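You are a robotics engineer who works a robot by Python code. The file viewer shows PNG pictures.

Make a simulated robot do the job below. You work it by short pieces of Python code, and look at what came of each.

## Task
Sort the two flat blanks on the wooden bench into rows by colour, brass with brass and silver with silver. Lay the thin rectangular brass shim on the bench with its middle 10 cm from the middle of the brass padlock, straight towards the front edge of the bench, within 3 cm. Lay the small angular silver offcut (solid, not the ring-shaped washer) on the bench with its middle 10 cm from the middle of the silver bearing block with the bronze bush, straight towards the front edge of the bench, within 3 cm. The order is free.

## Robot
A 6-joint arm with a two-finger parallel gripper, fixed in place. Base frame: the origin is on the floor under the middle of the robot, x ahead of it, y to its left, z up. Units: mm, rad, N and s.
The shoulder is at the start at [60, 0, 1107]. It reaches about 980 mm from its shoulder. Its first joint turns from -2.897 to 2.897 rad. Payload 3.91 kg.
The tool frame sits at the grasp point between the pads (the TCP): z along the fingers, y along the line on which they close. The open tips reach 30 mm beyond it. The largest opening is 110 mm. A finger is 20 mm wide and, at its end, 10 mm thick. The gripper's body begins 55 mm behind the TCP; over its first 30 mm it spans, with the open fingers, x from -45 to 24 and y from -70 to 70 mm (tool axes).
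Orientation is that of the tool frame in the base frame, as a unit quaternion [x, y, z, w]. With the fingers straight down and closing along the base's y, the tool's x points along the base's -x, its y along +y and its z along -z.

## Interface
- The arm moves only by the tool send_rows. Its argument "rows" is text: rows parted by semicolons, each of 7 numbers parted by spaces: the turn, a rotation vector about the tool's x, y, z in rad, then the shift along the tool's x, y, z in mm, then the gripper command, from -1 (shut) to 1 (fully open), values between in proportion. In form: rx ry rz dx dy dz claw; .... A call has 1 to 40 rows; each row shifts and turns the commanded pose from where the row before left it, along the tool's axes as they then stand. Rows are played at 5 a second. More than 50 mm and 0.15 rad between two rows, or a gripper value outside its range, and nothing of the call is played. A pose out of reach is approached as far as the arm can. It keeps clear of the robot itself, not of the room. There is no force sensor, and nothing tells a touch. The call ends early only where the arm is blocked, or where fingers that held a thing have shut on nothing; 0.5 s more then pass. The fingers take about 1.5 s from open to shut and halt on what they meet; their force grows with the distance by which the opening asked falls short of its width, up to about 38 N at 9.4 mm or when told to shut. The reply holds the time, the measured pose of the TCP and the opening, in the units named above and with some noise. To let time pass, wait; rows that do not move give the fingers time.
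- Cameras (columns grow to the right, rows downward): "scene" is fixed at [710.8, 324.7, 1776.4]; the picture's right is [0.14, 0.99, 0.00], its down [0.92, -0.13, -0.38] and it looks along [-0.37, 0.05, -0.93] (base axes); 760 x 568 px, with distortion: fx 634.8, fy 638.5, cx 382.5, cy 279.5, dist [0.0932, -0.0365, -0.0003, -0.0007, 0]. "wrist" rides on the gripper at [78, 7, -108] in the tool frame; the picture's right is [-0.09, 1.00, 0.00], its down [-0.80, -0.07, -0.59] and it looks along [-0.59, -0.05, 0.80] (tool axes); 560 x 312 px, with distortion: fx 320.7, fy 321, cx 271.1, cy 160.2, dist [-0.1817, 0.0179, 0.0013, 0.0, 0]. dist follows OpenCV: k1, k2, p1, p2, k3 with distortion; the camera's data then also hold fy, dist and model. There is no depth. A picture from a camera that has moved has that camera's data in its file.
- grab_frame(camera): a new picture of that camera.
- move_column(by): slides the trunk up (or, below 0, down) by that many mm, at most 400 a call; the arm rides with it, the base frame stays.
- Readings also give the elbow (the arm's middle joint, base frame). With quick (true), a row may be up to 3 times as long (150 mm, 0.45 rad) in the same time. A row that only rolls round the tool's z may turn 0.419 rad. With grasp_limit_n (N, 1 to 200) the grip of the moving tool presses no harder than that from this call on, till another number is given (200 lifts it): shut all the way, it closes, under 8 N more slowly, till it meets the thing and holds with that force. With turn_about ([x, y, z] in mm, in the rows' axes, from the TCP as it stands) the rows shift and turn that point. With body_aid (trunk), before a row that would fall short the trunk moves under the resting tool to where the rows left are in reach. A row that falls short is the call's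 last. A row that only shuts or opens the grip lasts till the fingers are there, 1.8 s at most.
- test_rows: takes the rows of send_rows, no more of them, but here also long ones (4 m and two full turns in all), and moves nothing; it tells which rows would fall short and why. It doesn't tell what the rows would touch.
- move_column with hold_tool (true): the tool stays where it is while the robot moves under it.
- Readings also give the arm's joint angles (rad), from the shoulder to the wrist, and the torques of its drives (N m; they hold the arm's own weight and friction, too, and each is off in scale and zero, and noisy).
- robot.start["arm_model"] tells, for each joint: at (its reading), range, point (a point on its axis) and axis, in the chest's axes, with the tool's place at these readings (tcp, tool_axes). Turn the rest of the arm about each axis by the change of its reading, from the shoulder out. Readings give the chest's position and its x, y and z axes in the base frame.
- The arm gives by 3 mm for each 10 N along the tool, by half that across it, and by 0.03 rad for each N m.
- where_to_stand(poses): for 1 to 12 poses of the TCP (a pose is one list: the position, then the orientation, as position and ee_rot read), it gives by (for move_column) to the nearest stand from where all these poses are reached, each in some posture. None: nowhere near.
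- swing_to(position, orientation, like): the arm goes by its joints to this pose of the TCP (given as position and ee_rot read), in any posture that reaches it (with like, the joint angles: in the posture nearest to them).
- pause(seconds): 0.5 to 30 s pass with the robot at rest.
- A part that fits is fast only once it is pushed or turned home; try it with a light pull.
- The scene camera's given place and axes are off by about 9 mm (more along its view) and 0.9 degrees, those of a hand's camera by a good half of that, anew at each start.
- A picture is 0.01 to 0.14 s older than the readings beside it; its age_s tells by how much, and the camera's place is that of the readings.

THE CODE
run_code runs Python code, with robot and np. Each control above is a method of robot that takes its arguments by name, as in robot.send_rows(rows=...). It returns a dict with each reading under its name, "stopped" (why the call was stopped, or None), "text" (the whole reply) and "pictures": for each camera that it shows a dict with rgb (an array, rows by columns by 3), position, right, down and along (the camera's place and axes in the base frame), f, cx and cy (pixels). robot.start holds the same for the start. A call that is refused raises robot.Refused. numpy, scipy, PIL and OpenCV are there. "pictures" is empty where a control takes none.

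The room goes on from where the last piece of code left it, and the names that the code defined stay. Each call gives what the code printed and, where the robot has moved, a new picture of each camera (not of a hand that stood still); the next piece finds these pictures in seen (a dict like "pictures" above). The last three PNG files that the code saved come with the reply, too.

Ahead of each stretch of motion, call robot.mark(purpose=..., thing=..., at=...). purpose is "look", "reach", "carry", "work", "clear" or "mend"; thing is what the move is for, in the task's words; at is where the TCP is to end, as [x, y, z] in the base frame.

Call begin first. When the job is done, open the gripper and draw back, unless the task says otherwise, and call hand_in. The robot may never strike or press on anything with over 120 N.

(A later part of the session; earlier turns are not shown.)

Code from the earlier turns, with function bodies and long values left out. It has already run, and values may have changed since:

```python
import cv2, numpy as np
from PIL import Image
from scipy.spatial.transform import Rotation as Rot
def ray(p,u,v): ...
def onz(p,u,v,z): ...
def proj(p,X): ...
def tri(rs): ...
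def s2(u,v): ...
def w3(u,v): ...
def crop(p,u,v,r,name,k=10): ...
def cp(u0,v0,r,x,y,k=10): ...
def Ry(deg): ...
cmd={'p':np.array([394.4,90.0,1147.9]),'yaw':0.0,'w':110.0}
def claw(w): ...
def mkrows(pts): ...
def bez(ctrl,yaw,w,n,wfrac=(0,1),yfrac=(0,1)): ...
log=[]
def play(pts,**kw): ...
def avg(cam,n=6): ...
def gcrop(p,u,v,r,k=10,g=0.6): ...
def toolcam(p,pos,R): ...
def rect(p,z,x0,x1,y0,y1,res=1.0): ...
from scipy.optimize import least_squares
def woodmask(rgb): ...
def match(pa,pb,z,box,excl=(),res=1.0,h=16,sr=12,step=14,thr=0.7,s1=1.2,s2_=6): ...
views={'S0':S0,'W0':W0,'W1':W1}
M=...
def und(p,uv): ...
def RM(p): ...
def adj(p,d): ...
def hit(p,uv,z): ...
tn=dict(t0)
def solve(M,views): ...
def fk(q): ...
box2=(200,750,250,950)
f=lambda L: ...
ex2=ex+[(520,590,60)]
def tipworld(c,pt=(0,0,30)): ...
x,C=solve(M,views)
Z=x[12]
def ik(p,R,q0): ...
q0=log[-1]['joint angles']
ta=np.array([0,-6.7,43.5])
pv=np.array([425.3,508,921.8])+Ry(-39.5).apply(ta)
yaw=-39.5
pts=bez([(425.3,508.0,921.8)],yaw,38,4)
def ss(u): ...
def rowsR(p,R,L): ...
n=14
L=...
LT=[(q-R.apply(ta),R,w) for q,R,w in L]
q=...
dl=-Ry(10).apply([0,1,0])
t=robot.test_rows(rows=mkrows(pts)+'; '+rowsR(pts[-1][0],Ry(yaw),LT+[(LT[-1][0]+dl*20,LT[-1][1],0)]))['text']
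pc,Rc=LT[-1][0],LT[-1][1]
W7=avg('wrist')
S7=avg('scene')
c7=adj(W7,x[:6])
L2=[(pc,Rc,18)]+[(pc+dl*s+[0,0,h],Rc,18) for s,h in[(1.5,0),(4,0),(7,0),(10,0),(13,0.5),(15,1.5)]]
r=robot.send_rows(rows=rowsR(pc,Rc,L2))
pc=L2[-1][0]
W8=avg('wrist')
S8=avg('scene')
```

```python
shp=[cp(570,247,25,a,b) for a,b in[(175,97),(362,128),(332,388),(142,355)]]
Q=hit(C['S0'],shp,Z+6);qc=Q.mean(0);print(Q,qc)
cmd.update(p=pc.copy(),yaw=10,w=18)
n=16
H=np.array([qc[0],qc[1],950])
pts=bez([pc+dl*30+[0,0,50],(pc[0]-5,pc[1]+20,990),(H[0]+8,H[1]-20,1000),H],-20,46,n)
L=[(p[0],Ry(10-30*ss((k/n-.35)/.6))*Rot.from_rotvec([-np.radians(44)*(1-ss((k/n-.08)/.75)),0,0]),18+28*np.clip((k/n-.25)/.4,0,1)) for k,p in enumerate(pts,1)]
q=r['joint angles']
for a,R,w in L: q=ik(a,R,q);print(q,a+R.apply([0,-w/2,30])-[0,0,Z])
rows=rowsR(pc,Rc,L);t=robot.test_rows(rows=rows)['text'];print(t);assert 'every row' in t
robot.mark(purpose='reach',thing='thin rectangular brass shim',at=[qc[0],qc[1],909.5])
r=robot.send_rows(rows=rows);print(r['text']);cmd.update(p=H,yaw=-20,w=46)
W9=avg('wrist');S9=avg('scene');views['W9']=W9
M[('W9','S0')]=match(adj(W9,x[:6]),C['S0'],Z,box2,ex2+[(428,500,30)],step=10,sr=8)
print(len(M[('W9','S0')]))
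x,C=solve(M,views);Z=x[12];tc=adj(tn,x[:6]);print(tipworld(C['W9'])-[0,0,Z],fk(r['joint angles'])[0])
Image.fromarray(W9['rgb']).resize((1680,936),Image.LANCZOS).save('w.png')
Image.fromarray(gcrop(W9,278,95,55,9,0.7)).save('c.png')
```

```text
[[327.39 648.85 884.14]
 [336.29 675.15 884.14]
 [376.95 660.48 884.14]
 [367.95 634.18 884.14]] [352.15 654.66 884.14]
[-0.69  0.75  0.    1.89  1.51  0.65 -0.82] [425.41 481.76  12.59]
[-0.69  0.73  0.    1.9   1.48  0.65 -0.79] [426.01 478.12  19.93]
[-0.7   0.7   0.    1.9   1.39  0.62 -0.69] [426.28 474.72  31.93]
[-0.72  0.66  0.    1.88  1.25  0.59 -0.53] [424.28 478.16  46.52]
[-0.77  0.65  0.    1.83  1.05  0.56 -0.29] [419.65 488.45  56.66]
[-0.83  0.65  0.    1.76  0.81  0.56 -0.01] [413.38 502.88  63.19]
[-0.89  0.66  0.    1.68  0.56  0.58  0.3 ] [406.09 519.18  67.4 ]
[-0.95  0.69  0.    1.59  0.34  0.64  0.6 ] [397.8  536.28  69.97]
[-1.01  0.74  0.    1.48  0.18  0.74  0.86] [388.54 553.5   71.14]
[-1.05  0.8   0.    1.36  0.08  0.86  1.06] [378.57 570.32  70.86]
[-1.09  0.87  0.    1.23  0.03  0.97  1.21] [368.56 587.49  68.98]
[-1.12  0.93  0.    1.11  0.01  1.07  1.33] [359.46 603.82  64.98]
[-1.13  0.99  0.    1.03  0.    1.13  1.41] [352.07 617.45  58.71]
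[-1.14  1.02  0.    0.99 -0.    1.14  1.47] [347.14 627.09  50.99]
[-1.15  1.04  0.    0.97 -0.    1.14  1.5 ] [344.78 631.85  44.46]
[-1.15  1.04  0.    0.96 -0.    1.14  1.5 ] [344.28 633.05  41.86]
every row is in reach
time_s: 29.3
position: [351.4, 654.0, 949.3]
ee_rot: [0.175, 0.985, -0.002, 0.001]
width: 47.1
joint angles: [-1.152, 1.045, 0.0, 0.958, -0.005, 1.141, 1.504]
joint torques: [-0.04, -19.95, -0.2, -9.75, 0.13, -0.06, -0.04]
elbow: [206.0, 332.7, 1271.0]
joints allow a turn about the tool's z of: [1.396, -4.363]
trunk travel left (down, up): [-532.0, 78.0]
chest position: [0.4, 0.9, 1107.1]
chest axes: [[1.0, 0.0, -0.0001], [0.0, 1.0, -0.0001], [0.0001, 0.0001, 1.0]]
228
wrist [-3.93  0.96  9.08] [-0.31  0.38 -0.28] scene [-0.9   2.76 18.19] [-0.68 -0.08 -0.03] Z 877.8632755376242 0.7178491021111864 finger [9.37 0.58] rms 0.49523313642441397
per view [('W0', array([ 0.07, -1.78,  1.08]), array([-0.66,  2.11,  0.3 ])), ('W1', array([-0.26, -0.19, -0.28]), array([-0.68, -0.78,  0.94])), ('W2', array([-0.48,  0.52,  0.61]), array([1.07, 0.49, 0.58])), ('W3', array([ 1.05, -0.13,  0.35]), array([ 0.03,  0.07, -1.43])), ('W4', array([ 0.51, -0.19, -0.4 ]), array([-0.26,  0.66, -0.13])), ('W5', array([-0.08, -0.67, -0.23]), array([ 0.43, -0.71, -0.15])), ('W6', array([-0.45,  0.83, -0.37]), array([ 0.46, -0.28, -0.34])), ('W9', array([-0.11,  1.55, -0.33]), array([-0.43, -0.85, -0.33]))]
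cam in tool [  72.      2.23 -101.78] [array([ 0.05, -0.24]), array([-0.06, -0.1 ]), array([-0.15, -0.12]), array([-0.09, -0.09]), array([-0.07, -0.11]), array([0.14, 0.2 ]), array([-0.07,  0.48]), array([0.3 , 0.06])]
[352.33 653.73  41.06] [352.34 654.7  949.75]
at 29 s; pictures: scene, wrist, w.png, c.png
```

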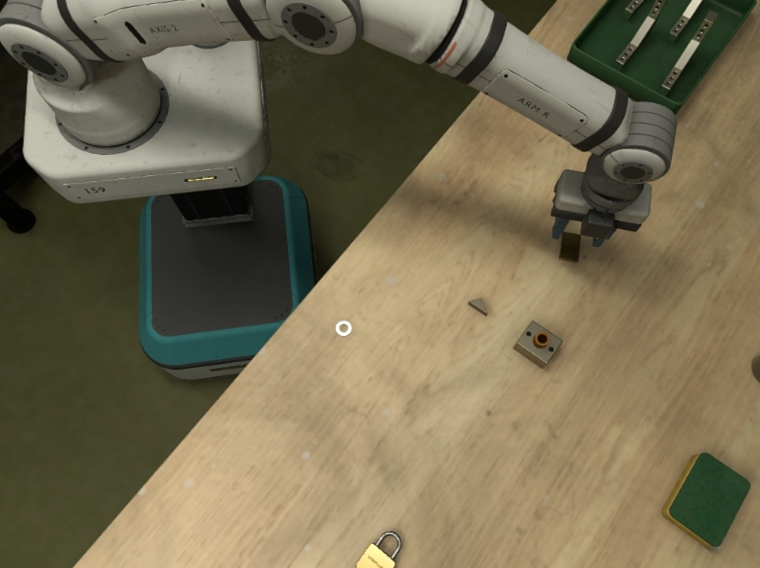

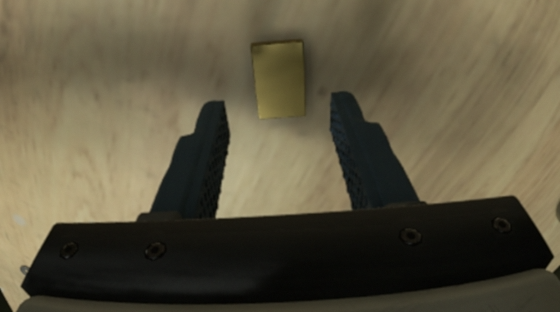

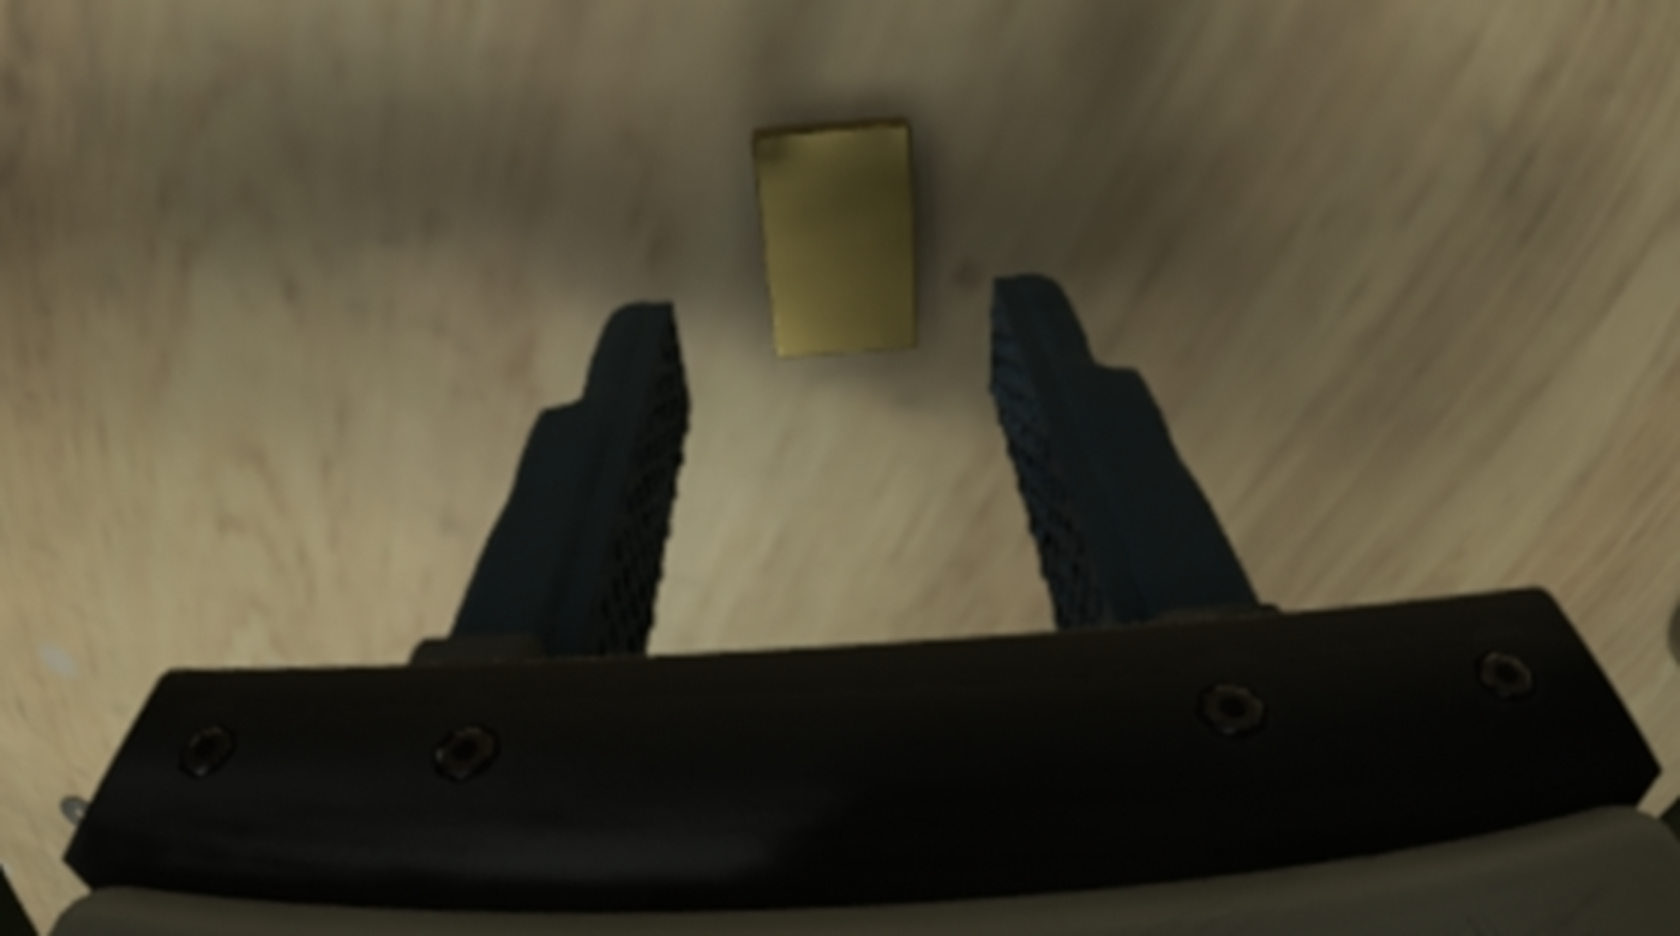

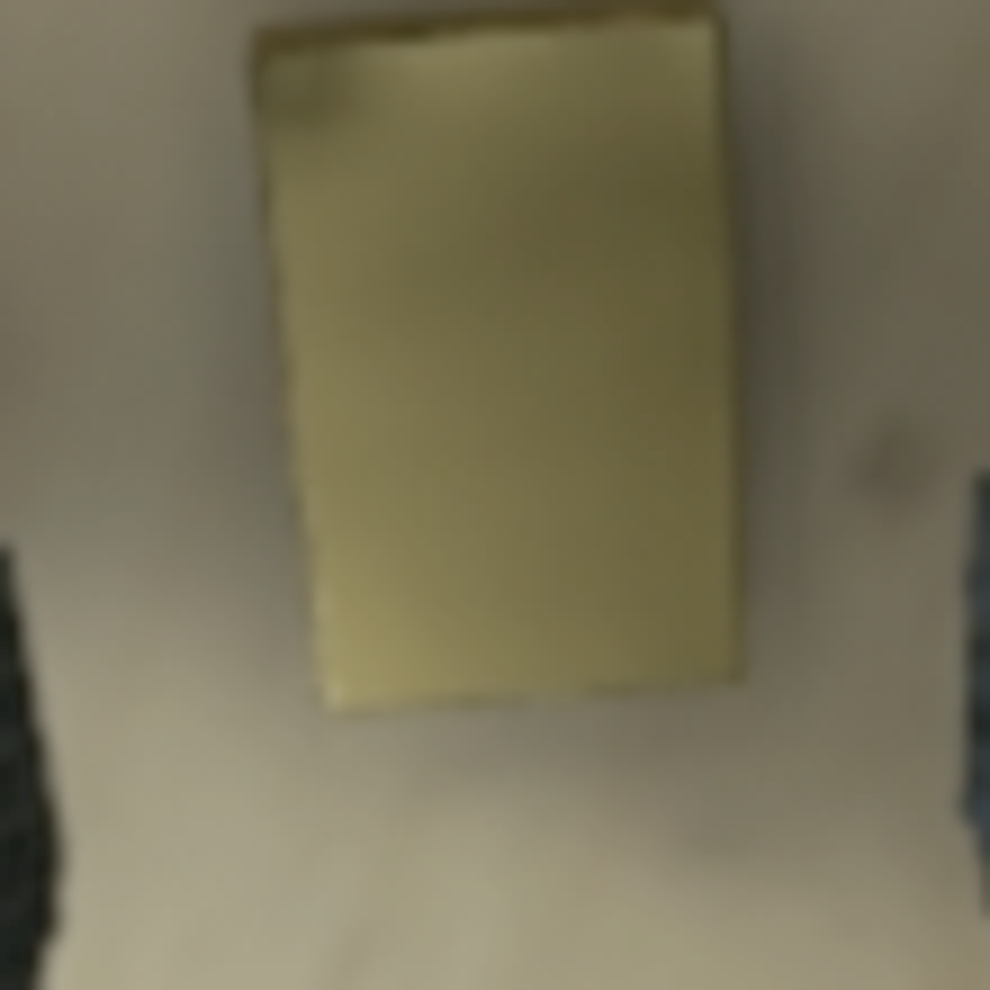

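```python
wp=[cp(278,95,55,a,b,9) for a,b in[(254,54),(722,20),(747,684),(323,715)]]
for a,b in zip(wp,shp): print(tri([ray(C['W9'],*a),ray(C['S0'],*b)]))
Q=hit(C['W9'],wp,Z+6.5);d=(Q[2]+Q[3]-Q[0]-Q[1])/2;print(Q,Q.mean(0),np.degrees(np.arctan2(d[1],d[0])),np.linalg.norm(d),np.linalg.norm(Q[0]-Q[1]))
print(hit(C['W9'],[cp(278,95,55,252,26,9)],Z))
print(np.round(fk(r['joint angles'])[1],4).tolist())
Image.fromarray(gcrop(S9,479,305,25,16,0.8)).save('c.png')
oc=hit(C['S0'],[(468,302),(480,296.5),(487.5,313)],Z+13.4);print(oc,oc.mean(0))
B=hit(C['S0'],[cp(538,344,35,a,b) for a,b in[(295,110),(600,315),(440,545),(140,335)]],Z+30).mean(0);print(B,oc.mean(0)-B)
print(hit(C['S0'],[cp(380,545,35,a,b) for a,b in[(265,325),(515,520),(105,550),(520,235)]],Z+15))
```

```text
(array([326.76, 649.73, 882.68]), [0.3, 0.3])
(array([336.02, 675.57, 883.76]), [0.1, 0.1])
(array([377.13, 660.67, 884.71]), [0.3, 0.3])
(array([367.96, 634.41, 884.29]), [0.1, 0.1])
[[326.5  650.24 884.36]
 [335.89 675.68 884.36]
 [377.47 660.85 884.36]
 [368.02 634.55 884.36]] [351.97 655.33 884.36] -20.171847633236386 44.26217819584114 27.119472419908245
[[326.52 649.7  877.86]]
[[-0.9394, 0.3428, -0.0043], [0.3428, 0.9394, -0.0026], [0.0031, -0.0039, -1.0]]
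[[421.51 486.8  891.26]
 [415.58 505.51 891.26]
 [441.59 511.35 891.26]] [426.23 501.22 891.26]
[495.8  570.29 907.86] [-69.57 -69.06 -16.6 ]
[[715.25 307.93 892.86]
 [740.8  335.71 892.86]
 [737.19 285.31 892.86]
 [709.52 340.86 892.86]]
at 29 s; pictures: c.png
```

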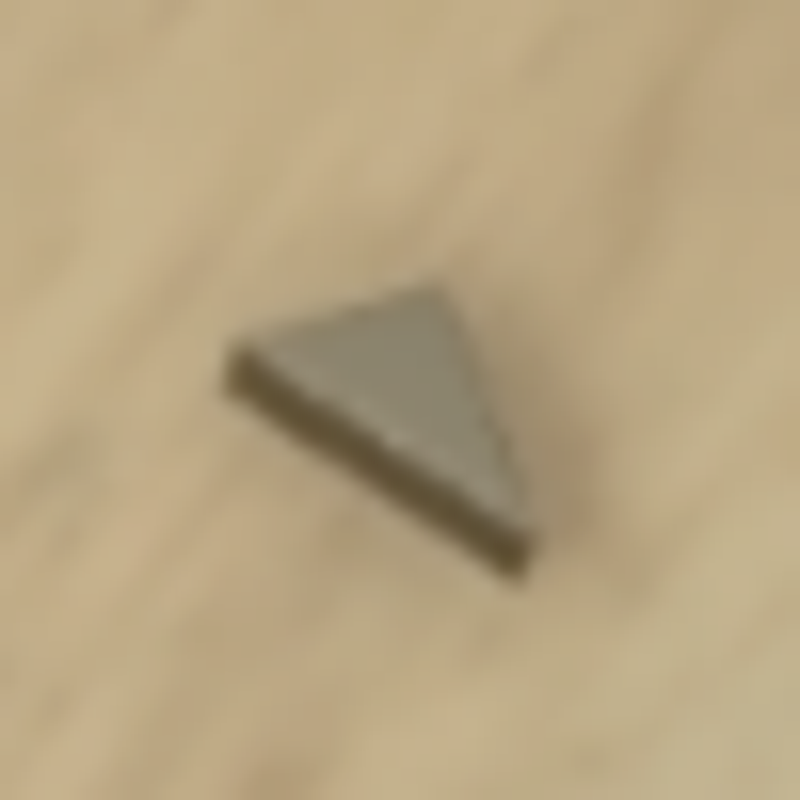

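```python
robot.mark(purpose='reach',thing='thin rectangular brass shim',at=[351.9,655.7,909.3])
r=play(bez([(351.9,655.7,935),(351.9,655.7,909.3)],-20,42,6,wfrac=(0,.15)))
W10=avg('wrist');views['W10']=W10
M[('W10','S0')]=match(adj(W10,x[:6]),C['S0'],Z,box2,ex2+[(428,500,30)],step=10,sr=6)
M[('W10','W9')]=match(adj(W10,x[:6]),C['W9'],Z,box2,ex2+[(428,500,30)],step=10,sr=6)
print(len(M[('W10','S0')]),len(M[('W10','W9')]))
x,C=solve(M,views);Z=x[12];tc=adj(tn,x[:6]);print(tipworld(C['W10'])-[0,0,Z],fk(r['joint angles'])[0])
Image.fromarray(gcrop(W10,278,115,75,7,0.7)).save('c.png')
```

```text
time_s: 30.8
position: [351.8, 655.5, 910.1]
ee_rot: [0.175, 0.985, -0.002, 0.001]
width: 41.9
joint angles: [-1.152, 1.098, 0.0, 0.963, -0.003, 1.084, 1.504]
joint torques: [0.02, -18.5, -0.1, -7.46, 0.15, -0.12, -0.02]
elbow: [211.4, 340.6, 1257.5]
joints allow a turn about the tool's z of: [1.396, -4.363]
trunk travel left (down, up): [-532.0, 78.0]
chest position: [0.3, 0.8, 1107.1]
chest axes: [[1.0, 0.0, 0.0], [0.0, 1.0, 0.0001], [0.0, -0.0001, 1.0]]
stopped None cmd {'p': array([351.9, 655.7, 909.3]), 'yaw': np.float64(-20.0), 'w': np.float64(42.0)}
82 72
wrist [-3.91  0.95  9.06] [-0.32  0.37 -0.29] scene [-0.7   3.06 17.91] [-0.66 -0.09 -0.03] Z 877.7919548235586 0.704137207600849 finger [9.37 0.59] rms 0.49424387370691636
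per view [('W0', array([ 0.02, -1.79,  1.02]), array([-0.57,  2.23,  0.4 ])), ('W1', array([-0.26, -0.19, -0.25]), array([-0.58, -0.64,  1.04])), ('W2', array([-0.48,  0.51,  0.66]), array([1.17, 0.62, 0.68])), ('W3', array([ 1.11, -0.19,  0.33]), array([ 0.11,  0.14, -1.31])), ('W4', array([ 0.54, -0.26, -0.41]), array([-0.15,  0.73, -0.  ])), ('W5', array([-0.04, -0.79, -0.27]), array([ 0.52, -0.63, -0.03])), ('W6', array([-0.4 ,  0.72, -0.41]), array([ 0.54, -0.19, -0.2 ])), ('W9', array([-0.09,  1.46, -0.4 ]), array([-0.14, -0.63, -0.2 ])), ('W10', array([-0.08,  0.19,  0.09]), array([-0.93, -0.82, -1.07]))]
cam in tool [  72.02    2.25 -101.79] [array([ 0.06, -0.26]), array([-0.06, -0.12]), array([-0.15, -0.09]), array([-0.09, -0.07]), array([-0.08, -0.12]), array([0.13, 0.2 ]), array([-0.07,  0.49]), array([0.3 , 0.07])]
[352.5  654.9    1.45] [352.23 655.4  909.99]
at 31 s; pictures: scene, wrist, c.png
```

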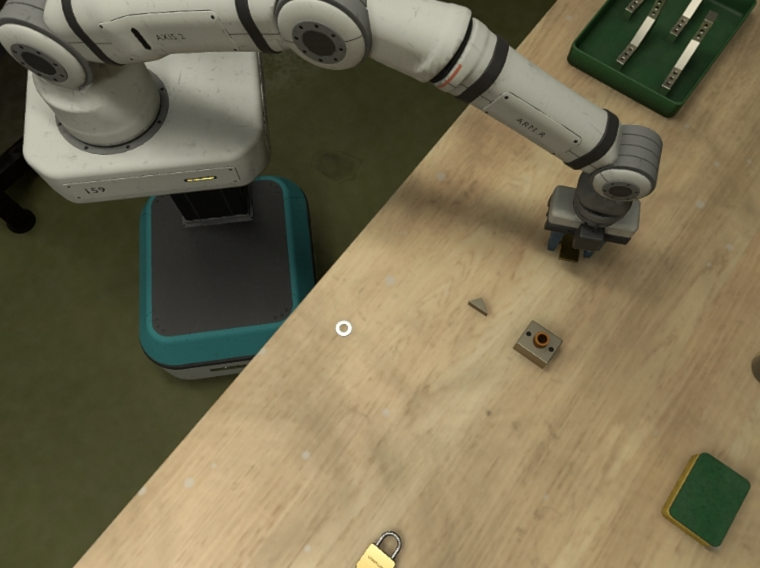

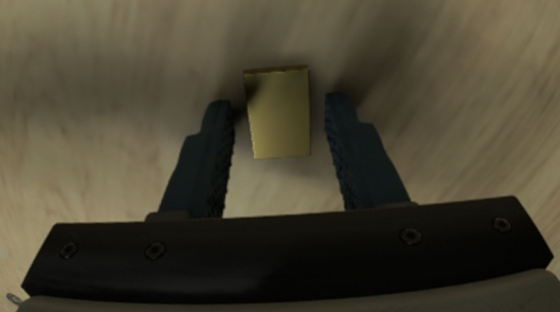

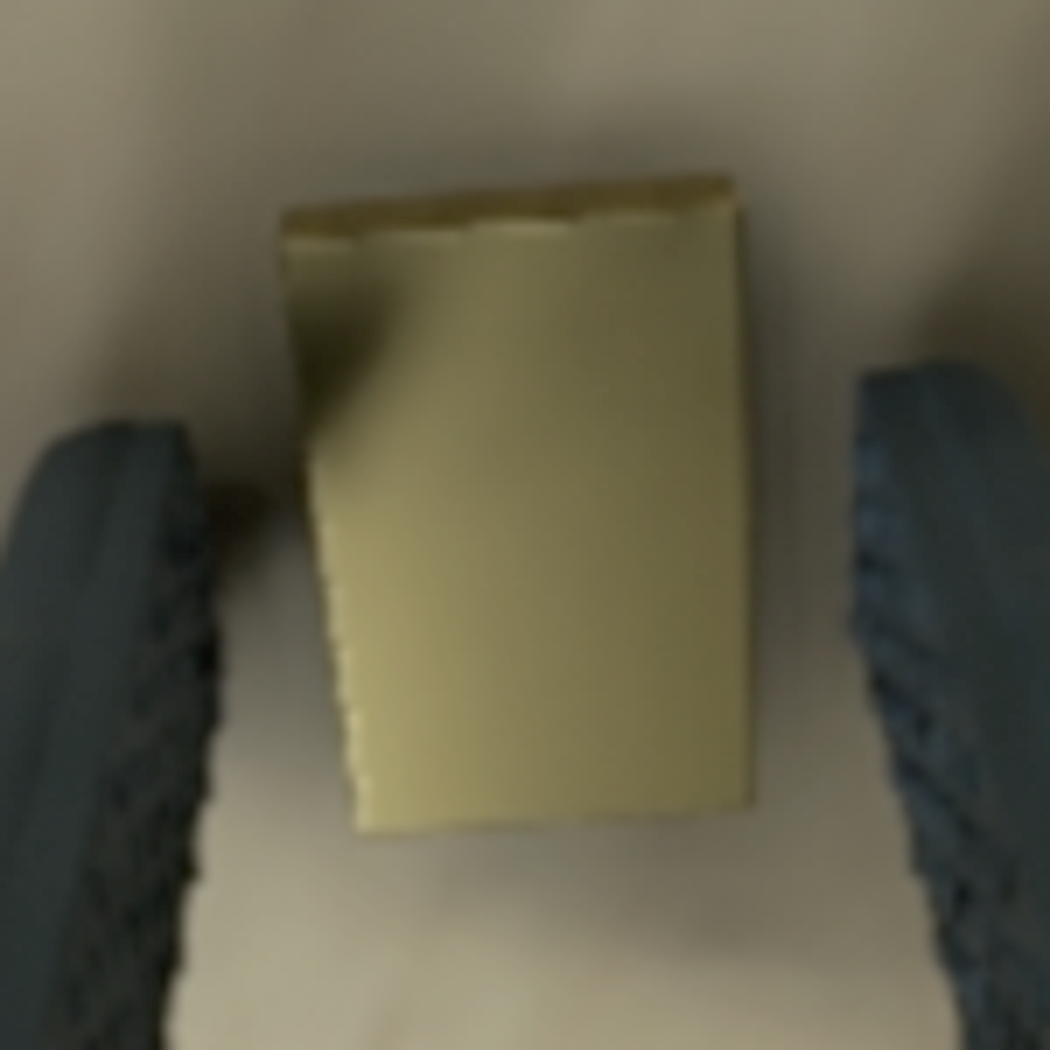

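```python
r=play([(cmd['p'],cmd['yaw'],0)],grasp_limit_n=30)
W=avg('wrist',3)
Image.fromarray(gcrop(W,278,115,75,7,0.7)).save('c.png')
G=np.array([664.3,243.8,909.8]);p0=cmd['p']
pts=bez([(p0[0],p0[1],975),(p0[0]+15,p0[1]-30,990),(G[0]-35,G[1]+30,965),(G[0],G[1],965),G],-45,0,25,yfrac=(.1,.85))
print(robot.test_rows(rows=mkrows(pts))['text'], np.array([p[0] for p in pts]))
```

```text
time_s: 31.8
position: [351.7, 655.4, 910.0]
ee_rot: [0.174, 0.985, 0.0, 0.001]
width: 27.4
joint angles: [-1.152, 1.096, 0.0, 0.965, -0.003, 1.079, 1.503]
joint torques: [0.26, -18.55, -0.3, -7.58, 0.03, -0.1, 0.13]
elbow: [211.4, 340.6, 1257.5]
joints allow a turn about the tool's z of: [1.396, -4.363]
trunk travel left (down, up): [-532.0, 78.0]
chest position: [0.2, 0.7, 1107.1]
chest axes: [[1.0, 0.0, 0.0001], [0.0, 1.0, 0.0001], [-0.0001, -0.0001, 1.0]]
stopped None cmd {'p': array([351.9, 655.7, 909.3]), 'yaw': np.float64(-20.0), 'w': 0}
every row is in reach [[351.91 655.68 911.96]
 [352.15 655.27 919.65]
 [353.71 652.78 931.55]
 [359.14 644.66 944.61]
 [369.11 630.31 954.54]
 [382.12 611.97 961.19]
 [397.27 590.93 965.66]
 [414.07 567.83 968.63]
 [432.2  543.12 970.47]
 [451.36 517.22 971.44]
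 [471.26 490.49 971.68]
 [491.64 463.3  971.3 ]
 [512.24 436.01 970.38]
 [532.78 408.97 968.95]
 [553.   382.55 967.05]
 [572.63 357.1  964.65]
 [591.4  332.98 961.73]
 [609.03 310.58 958.18]
 [625.2  290.28 953.83]
 [639.57 272.56 948.35]
 [651.58 258.1  941.08]
 [660.06 248.3  931.11]
 [663.61 244.47 920.1 ]
 [664.26 243.83 912.46]
 [664.3  243.8  909.8 ]]
at 32 s; pictures: scene, wrist, c.png
```

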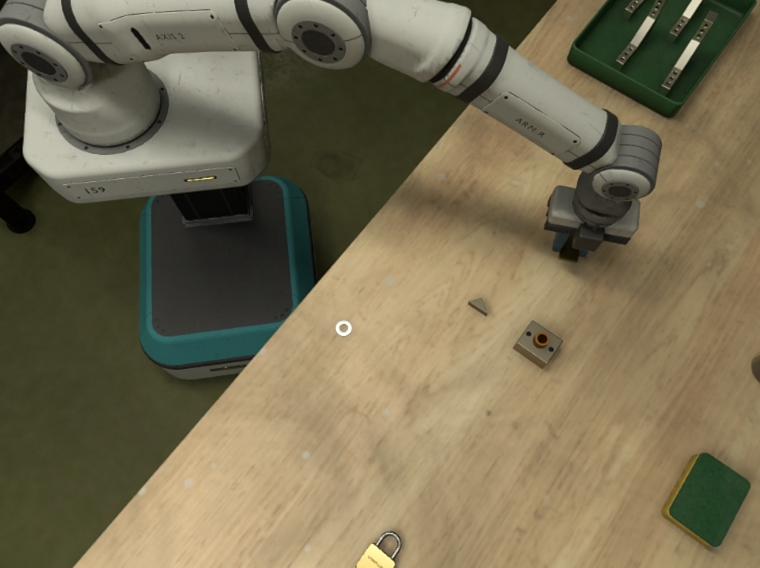

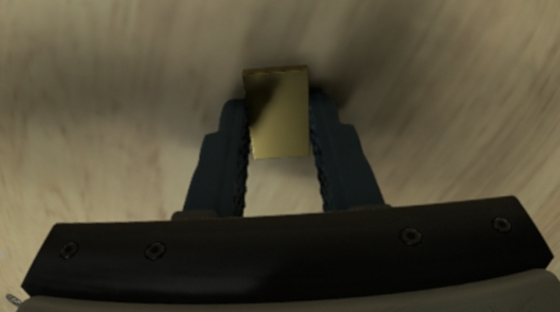

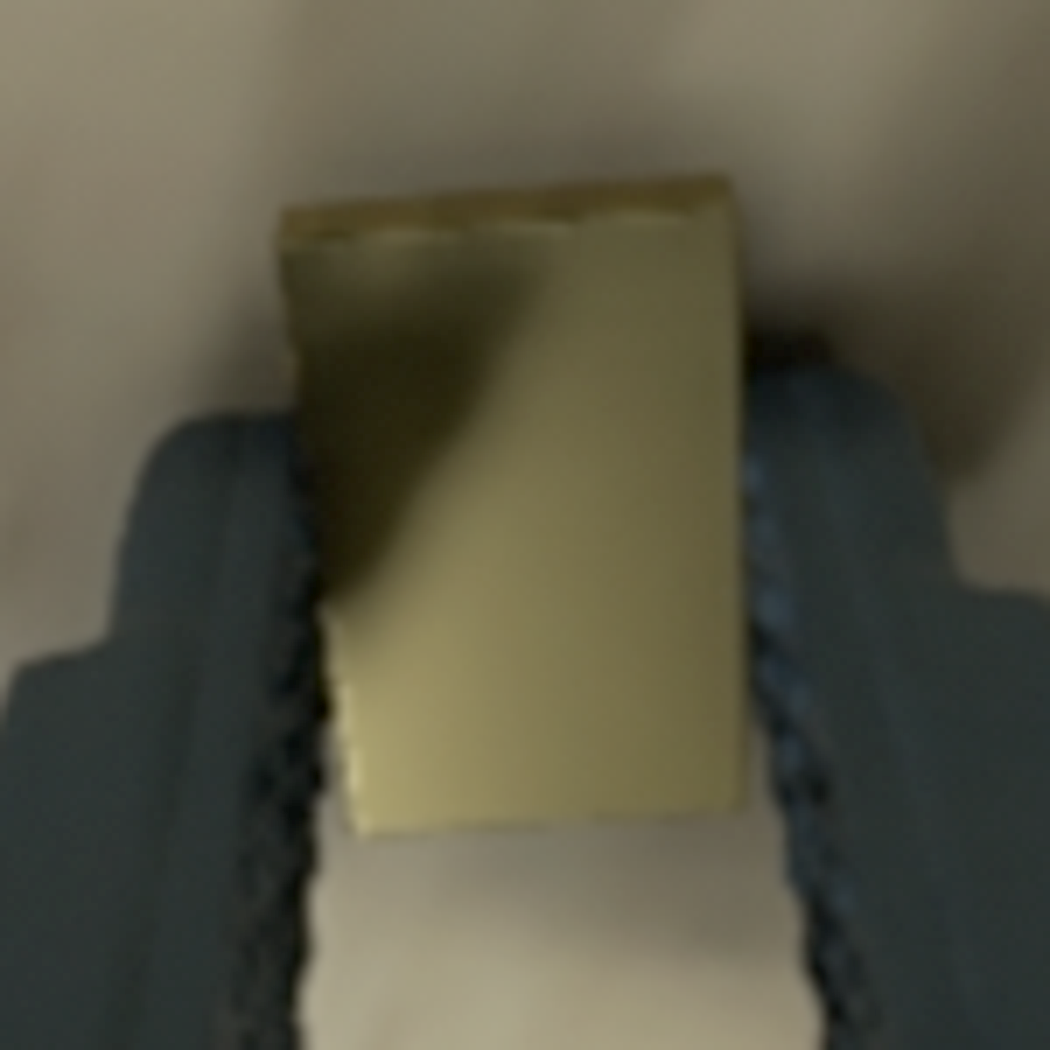

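```python
robot.mark(purpose='carry',thing='thin rectangular brass shim',at=list(G))
r=play(pts)
W11=avg('wrist');c11=adj(W11,x[:6]);print(tipworld(c11)-[0,0,Z])
Image.fromarray(W11['rgb']).resize((1680,936),Image.LANCZOS).save('w.png')
```

```text
time_s: 37.1
position: [664.5, 244.7, 910.8]
ee_rot: [0.381, 0.924, 0.001, 0.003]
width: 27.4
joint angles: [-0.386, 0.915, 0.0, 1.342, -0.005, 0.878, 1.171]
joint torques: [0.27, -18.7, -0.17, -8.32, 0.03, -0.03, 0.11]
elbow: [372.3, 129.5, 1320.3]
joints allow a turn about the tool's z of: [1.745, -4.189]
trunk travel left (down, up): [-532.0, 78.0]
chest position: [0.6, 1.0, 1107.1]
chest axes: [[1.0, 0.0, -0.0003], [0.0, 1.0, -0.0002], [0.0003, 0.0002, 1.0]]
stopped None cmd {'p': array([664.3, 243.8, 909.8]), 'yaw': np.float64(-45.0), 'w': np.float64(0.0)}
[664.41 244.97   2.31]
at 37 s; pictures: scene, wrist, w.png
```

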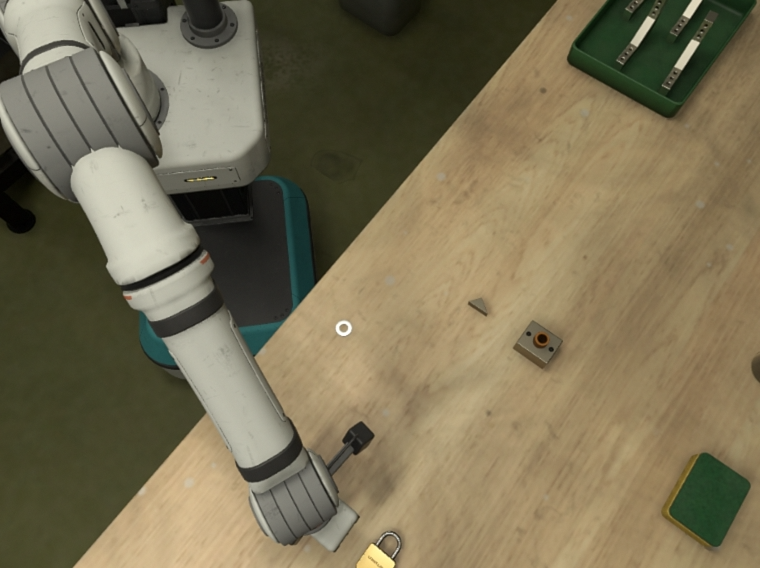

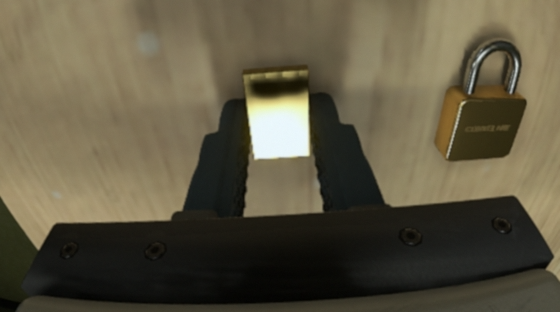

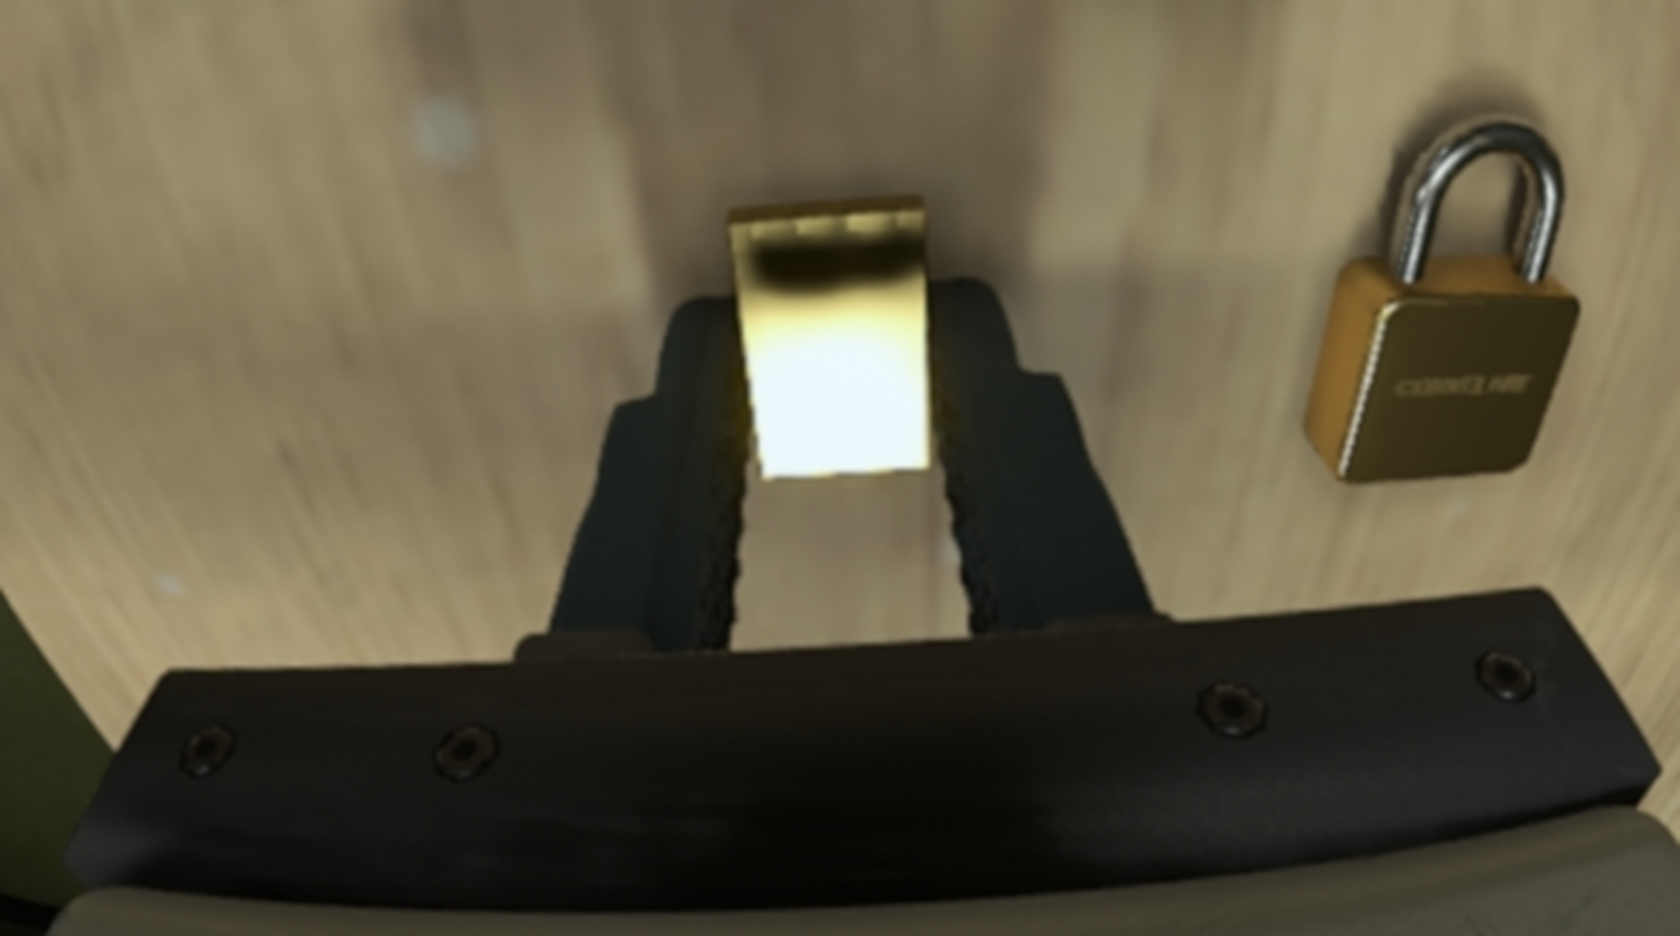

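```python
body=hit(c11,[w3(1385,300),w3(1582,293),w3(1525,470),w3(1338,486)],Z+18);top=hit(c11,[w3(1500,120)],Z+9)[0]
bc=body.mean(0);whole=(top+(body[2]+body[3])/2)/2
nf=np.array([-1,-1,0])/2**.5;ne=np.array([-1,1,0])/2**.5
sh=tipworld(c11)
for m in(bc,whole): print(m,(sh-m)@nf,(sh-m)@ne)
assert all(np.linalg.norm((sh-m-100*nf)[:2])<15 for m in(bc,whole))
E=np.array([610,170,1030])
robot.mark(purpose='clear',thing='thin rectangular brass shim',at=list(E))
first=[(cmd['p'].copy(),-45,46)];cmd['w']=46
r=play(first+bez([(G[0],G[1],990),E],-45,110,10,wfrac=(.3,.9)))
W12=avg('wrist');S12=avg('scene')
Image.fromarray(S12['rgb']).resize((1520,1136),Image.LANCZOS).save('s.png')
```

```text
[737.31 310.3  895.79] 97.73747754130842 5.356434239446717
[729.19 319.28 891.29] 98.3474666743854 -6.735955520661043
time_s: 40.1
position: [609.0, 169.6, 1031.3]
ee_rot: [0.381, 0.925, -0.001, 0.001]
width: 109.6
joint angles: [-0.302, 0.581, 0.0, 1.607, -0.003, 0.955, 1.084]
joint torques: [0.49, -15.11, -0.52, -8.13, -0.07, 0.18, 0.07]
elbow: [300.5, 74.5, 1419.3]
joints allow a turn about the tool's z of: [1.92, -4.014]
trunk travel left (down, up): [-532.0, 78.0]
chest position: [0.4, 0.8, 1107.1]
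chest axes: [[1.0, 0.0, -0.0001], [0.0, 1.0, 0.0], [0.0001, 0.0, 1.0]]
stopped None cmd {'p': array([ 610.,  170., 1030.]), 'yaw': np.float64(-45.0), 'w': np.float64(110.0)}
at 40 s; pictures: scene, wrist, s.png
```

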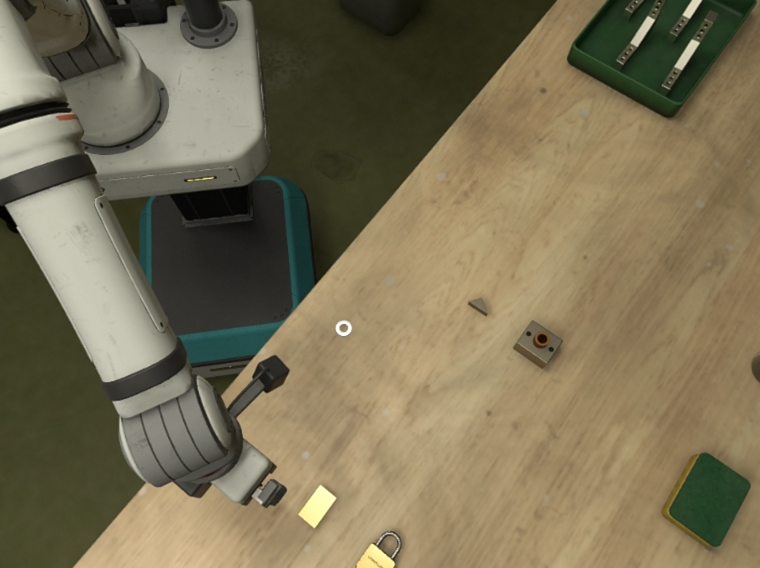

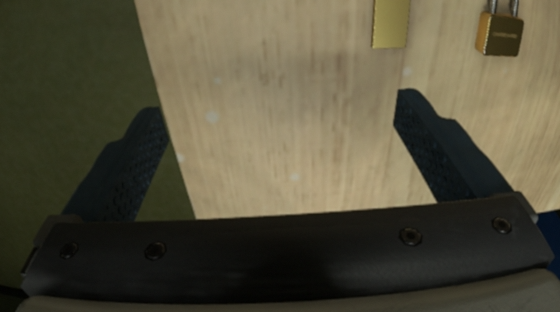

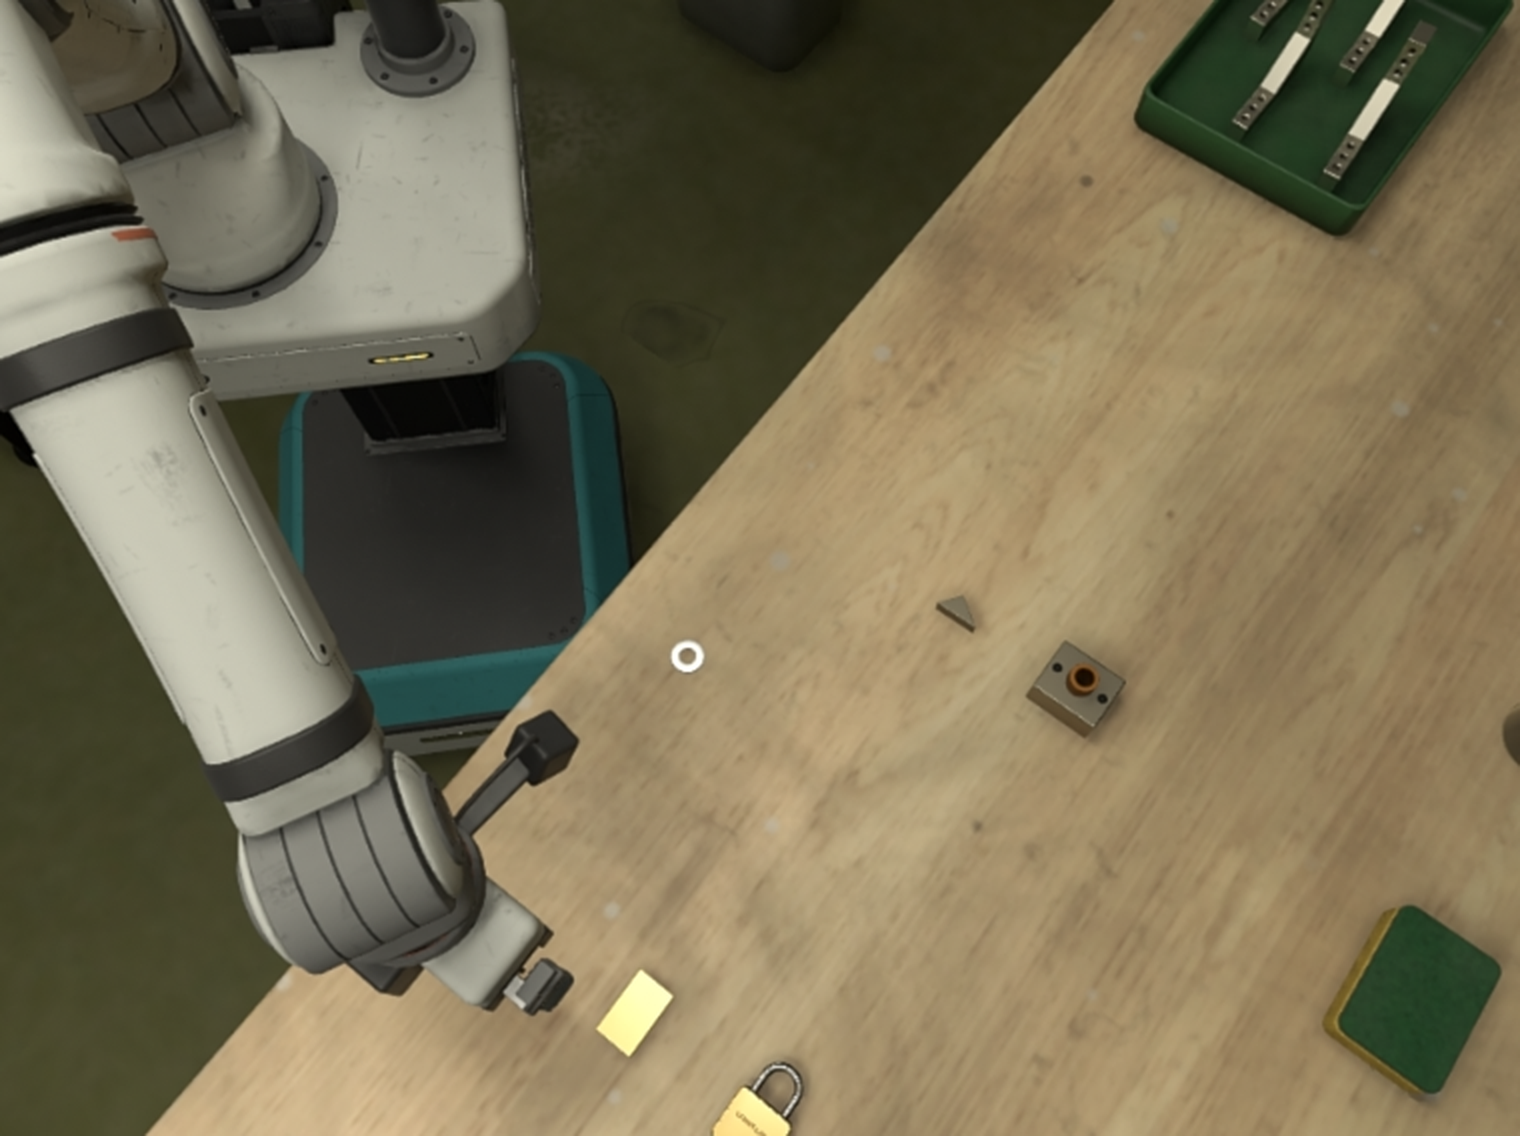

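```python
s=hit(C['S0'],[s2(*p) for p in[(641,970),(673,996),(628,1055),(597,1028)]],Z+6).mean(0)
o=hit(C['S0'],[s2(*p) for p in[(937,603),(963,595),(975,627)]],Z+13).mean(0)
for nme,a,m in(('shim-body',s,bc),('shim-whole',s,whole),('offcut',o,B)): print(nme,a,'to front',(a-m)@nf,'sideways',(a-m)@ne)
```

```text
shim-body [664.08 244.55 883.79] to front 98.27196093694995 sideways 5.290271206661327
shim-whole [664.08 244.55 883.79] to front 98.88195007002693 sideways -6.80211855344644
offcut [426.24 501.98 890.79] to front 97.4814073469113 sideways 0.8847445096972569
at 40 s; pictures: none, as the robot has not moved
```

Request:
hand_in()

```text
Handed in.
```

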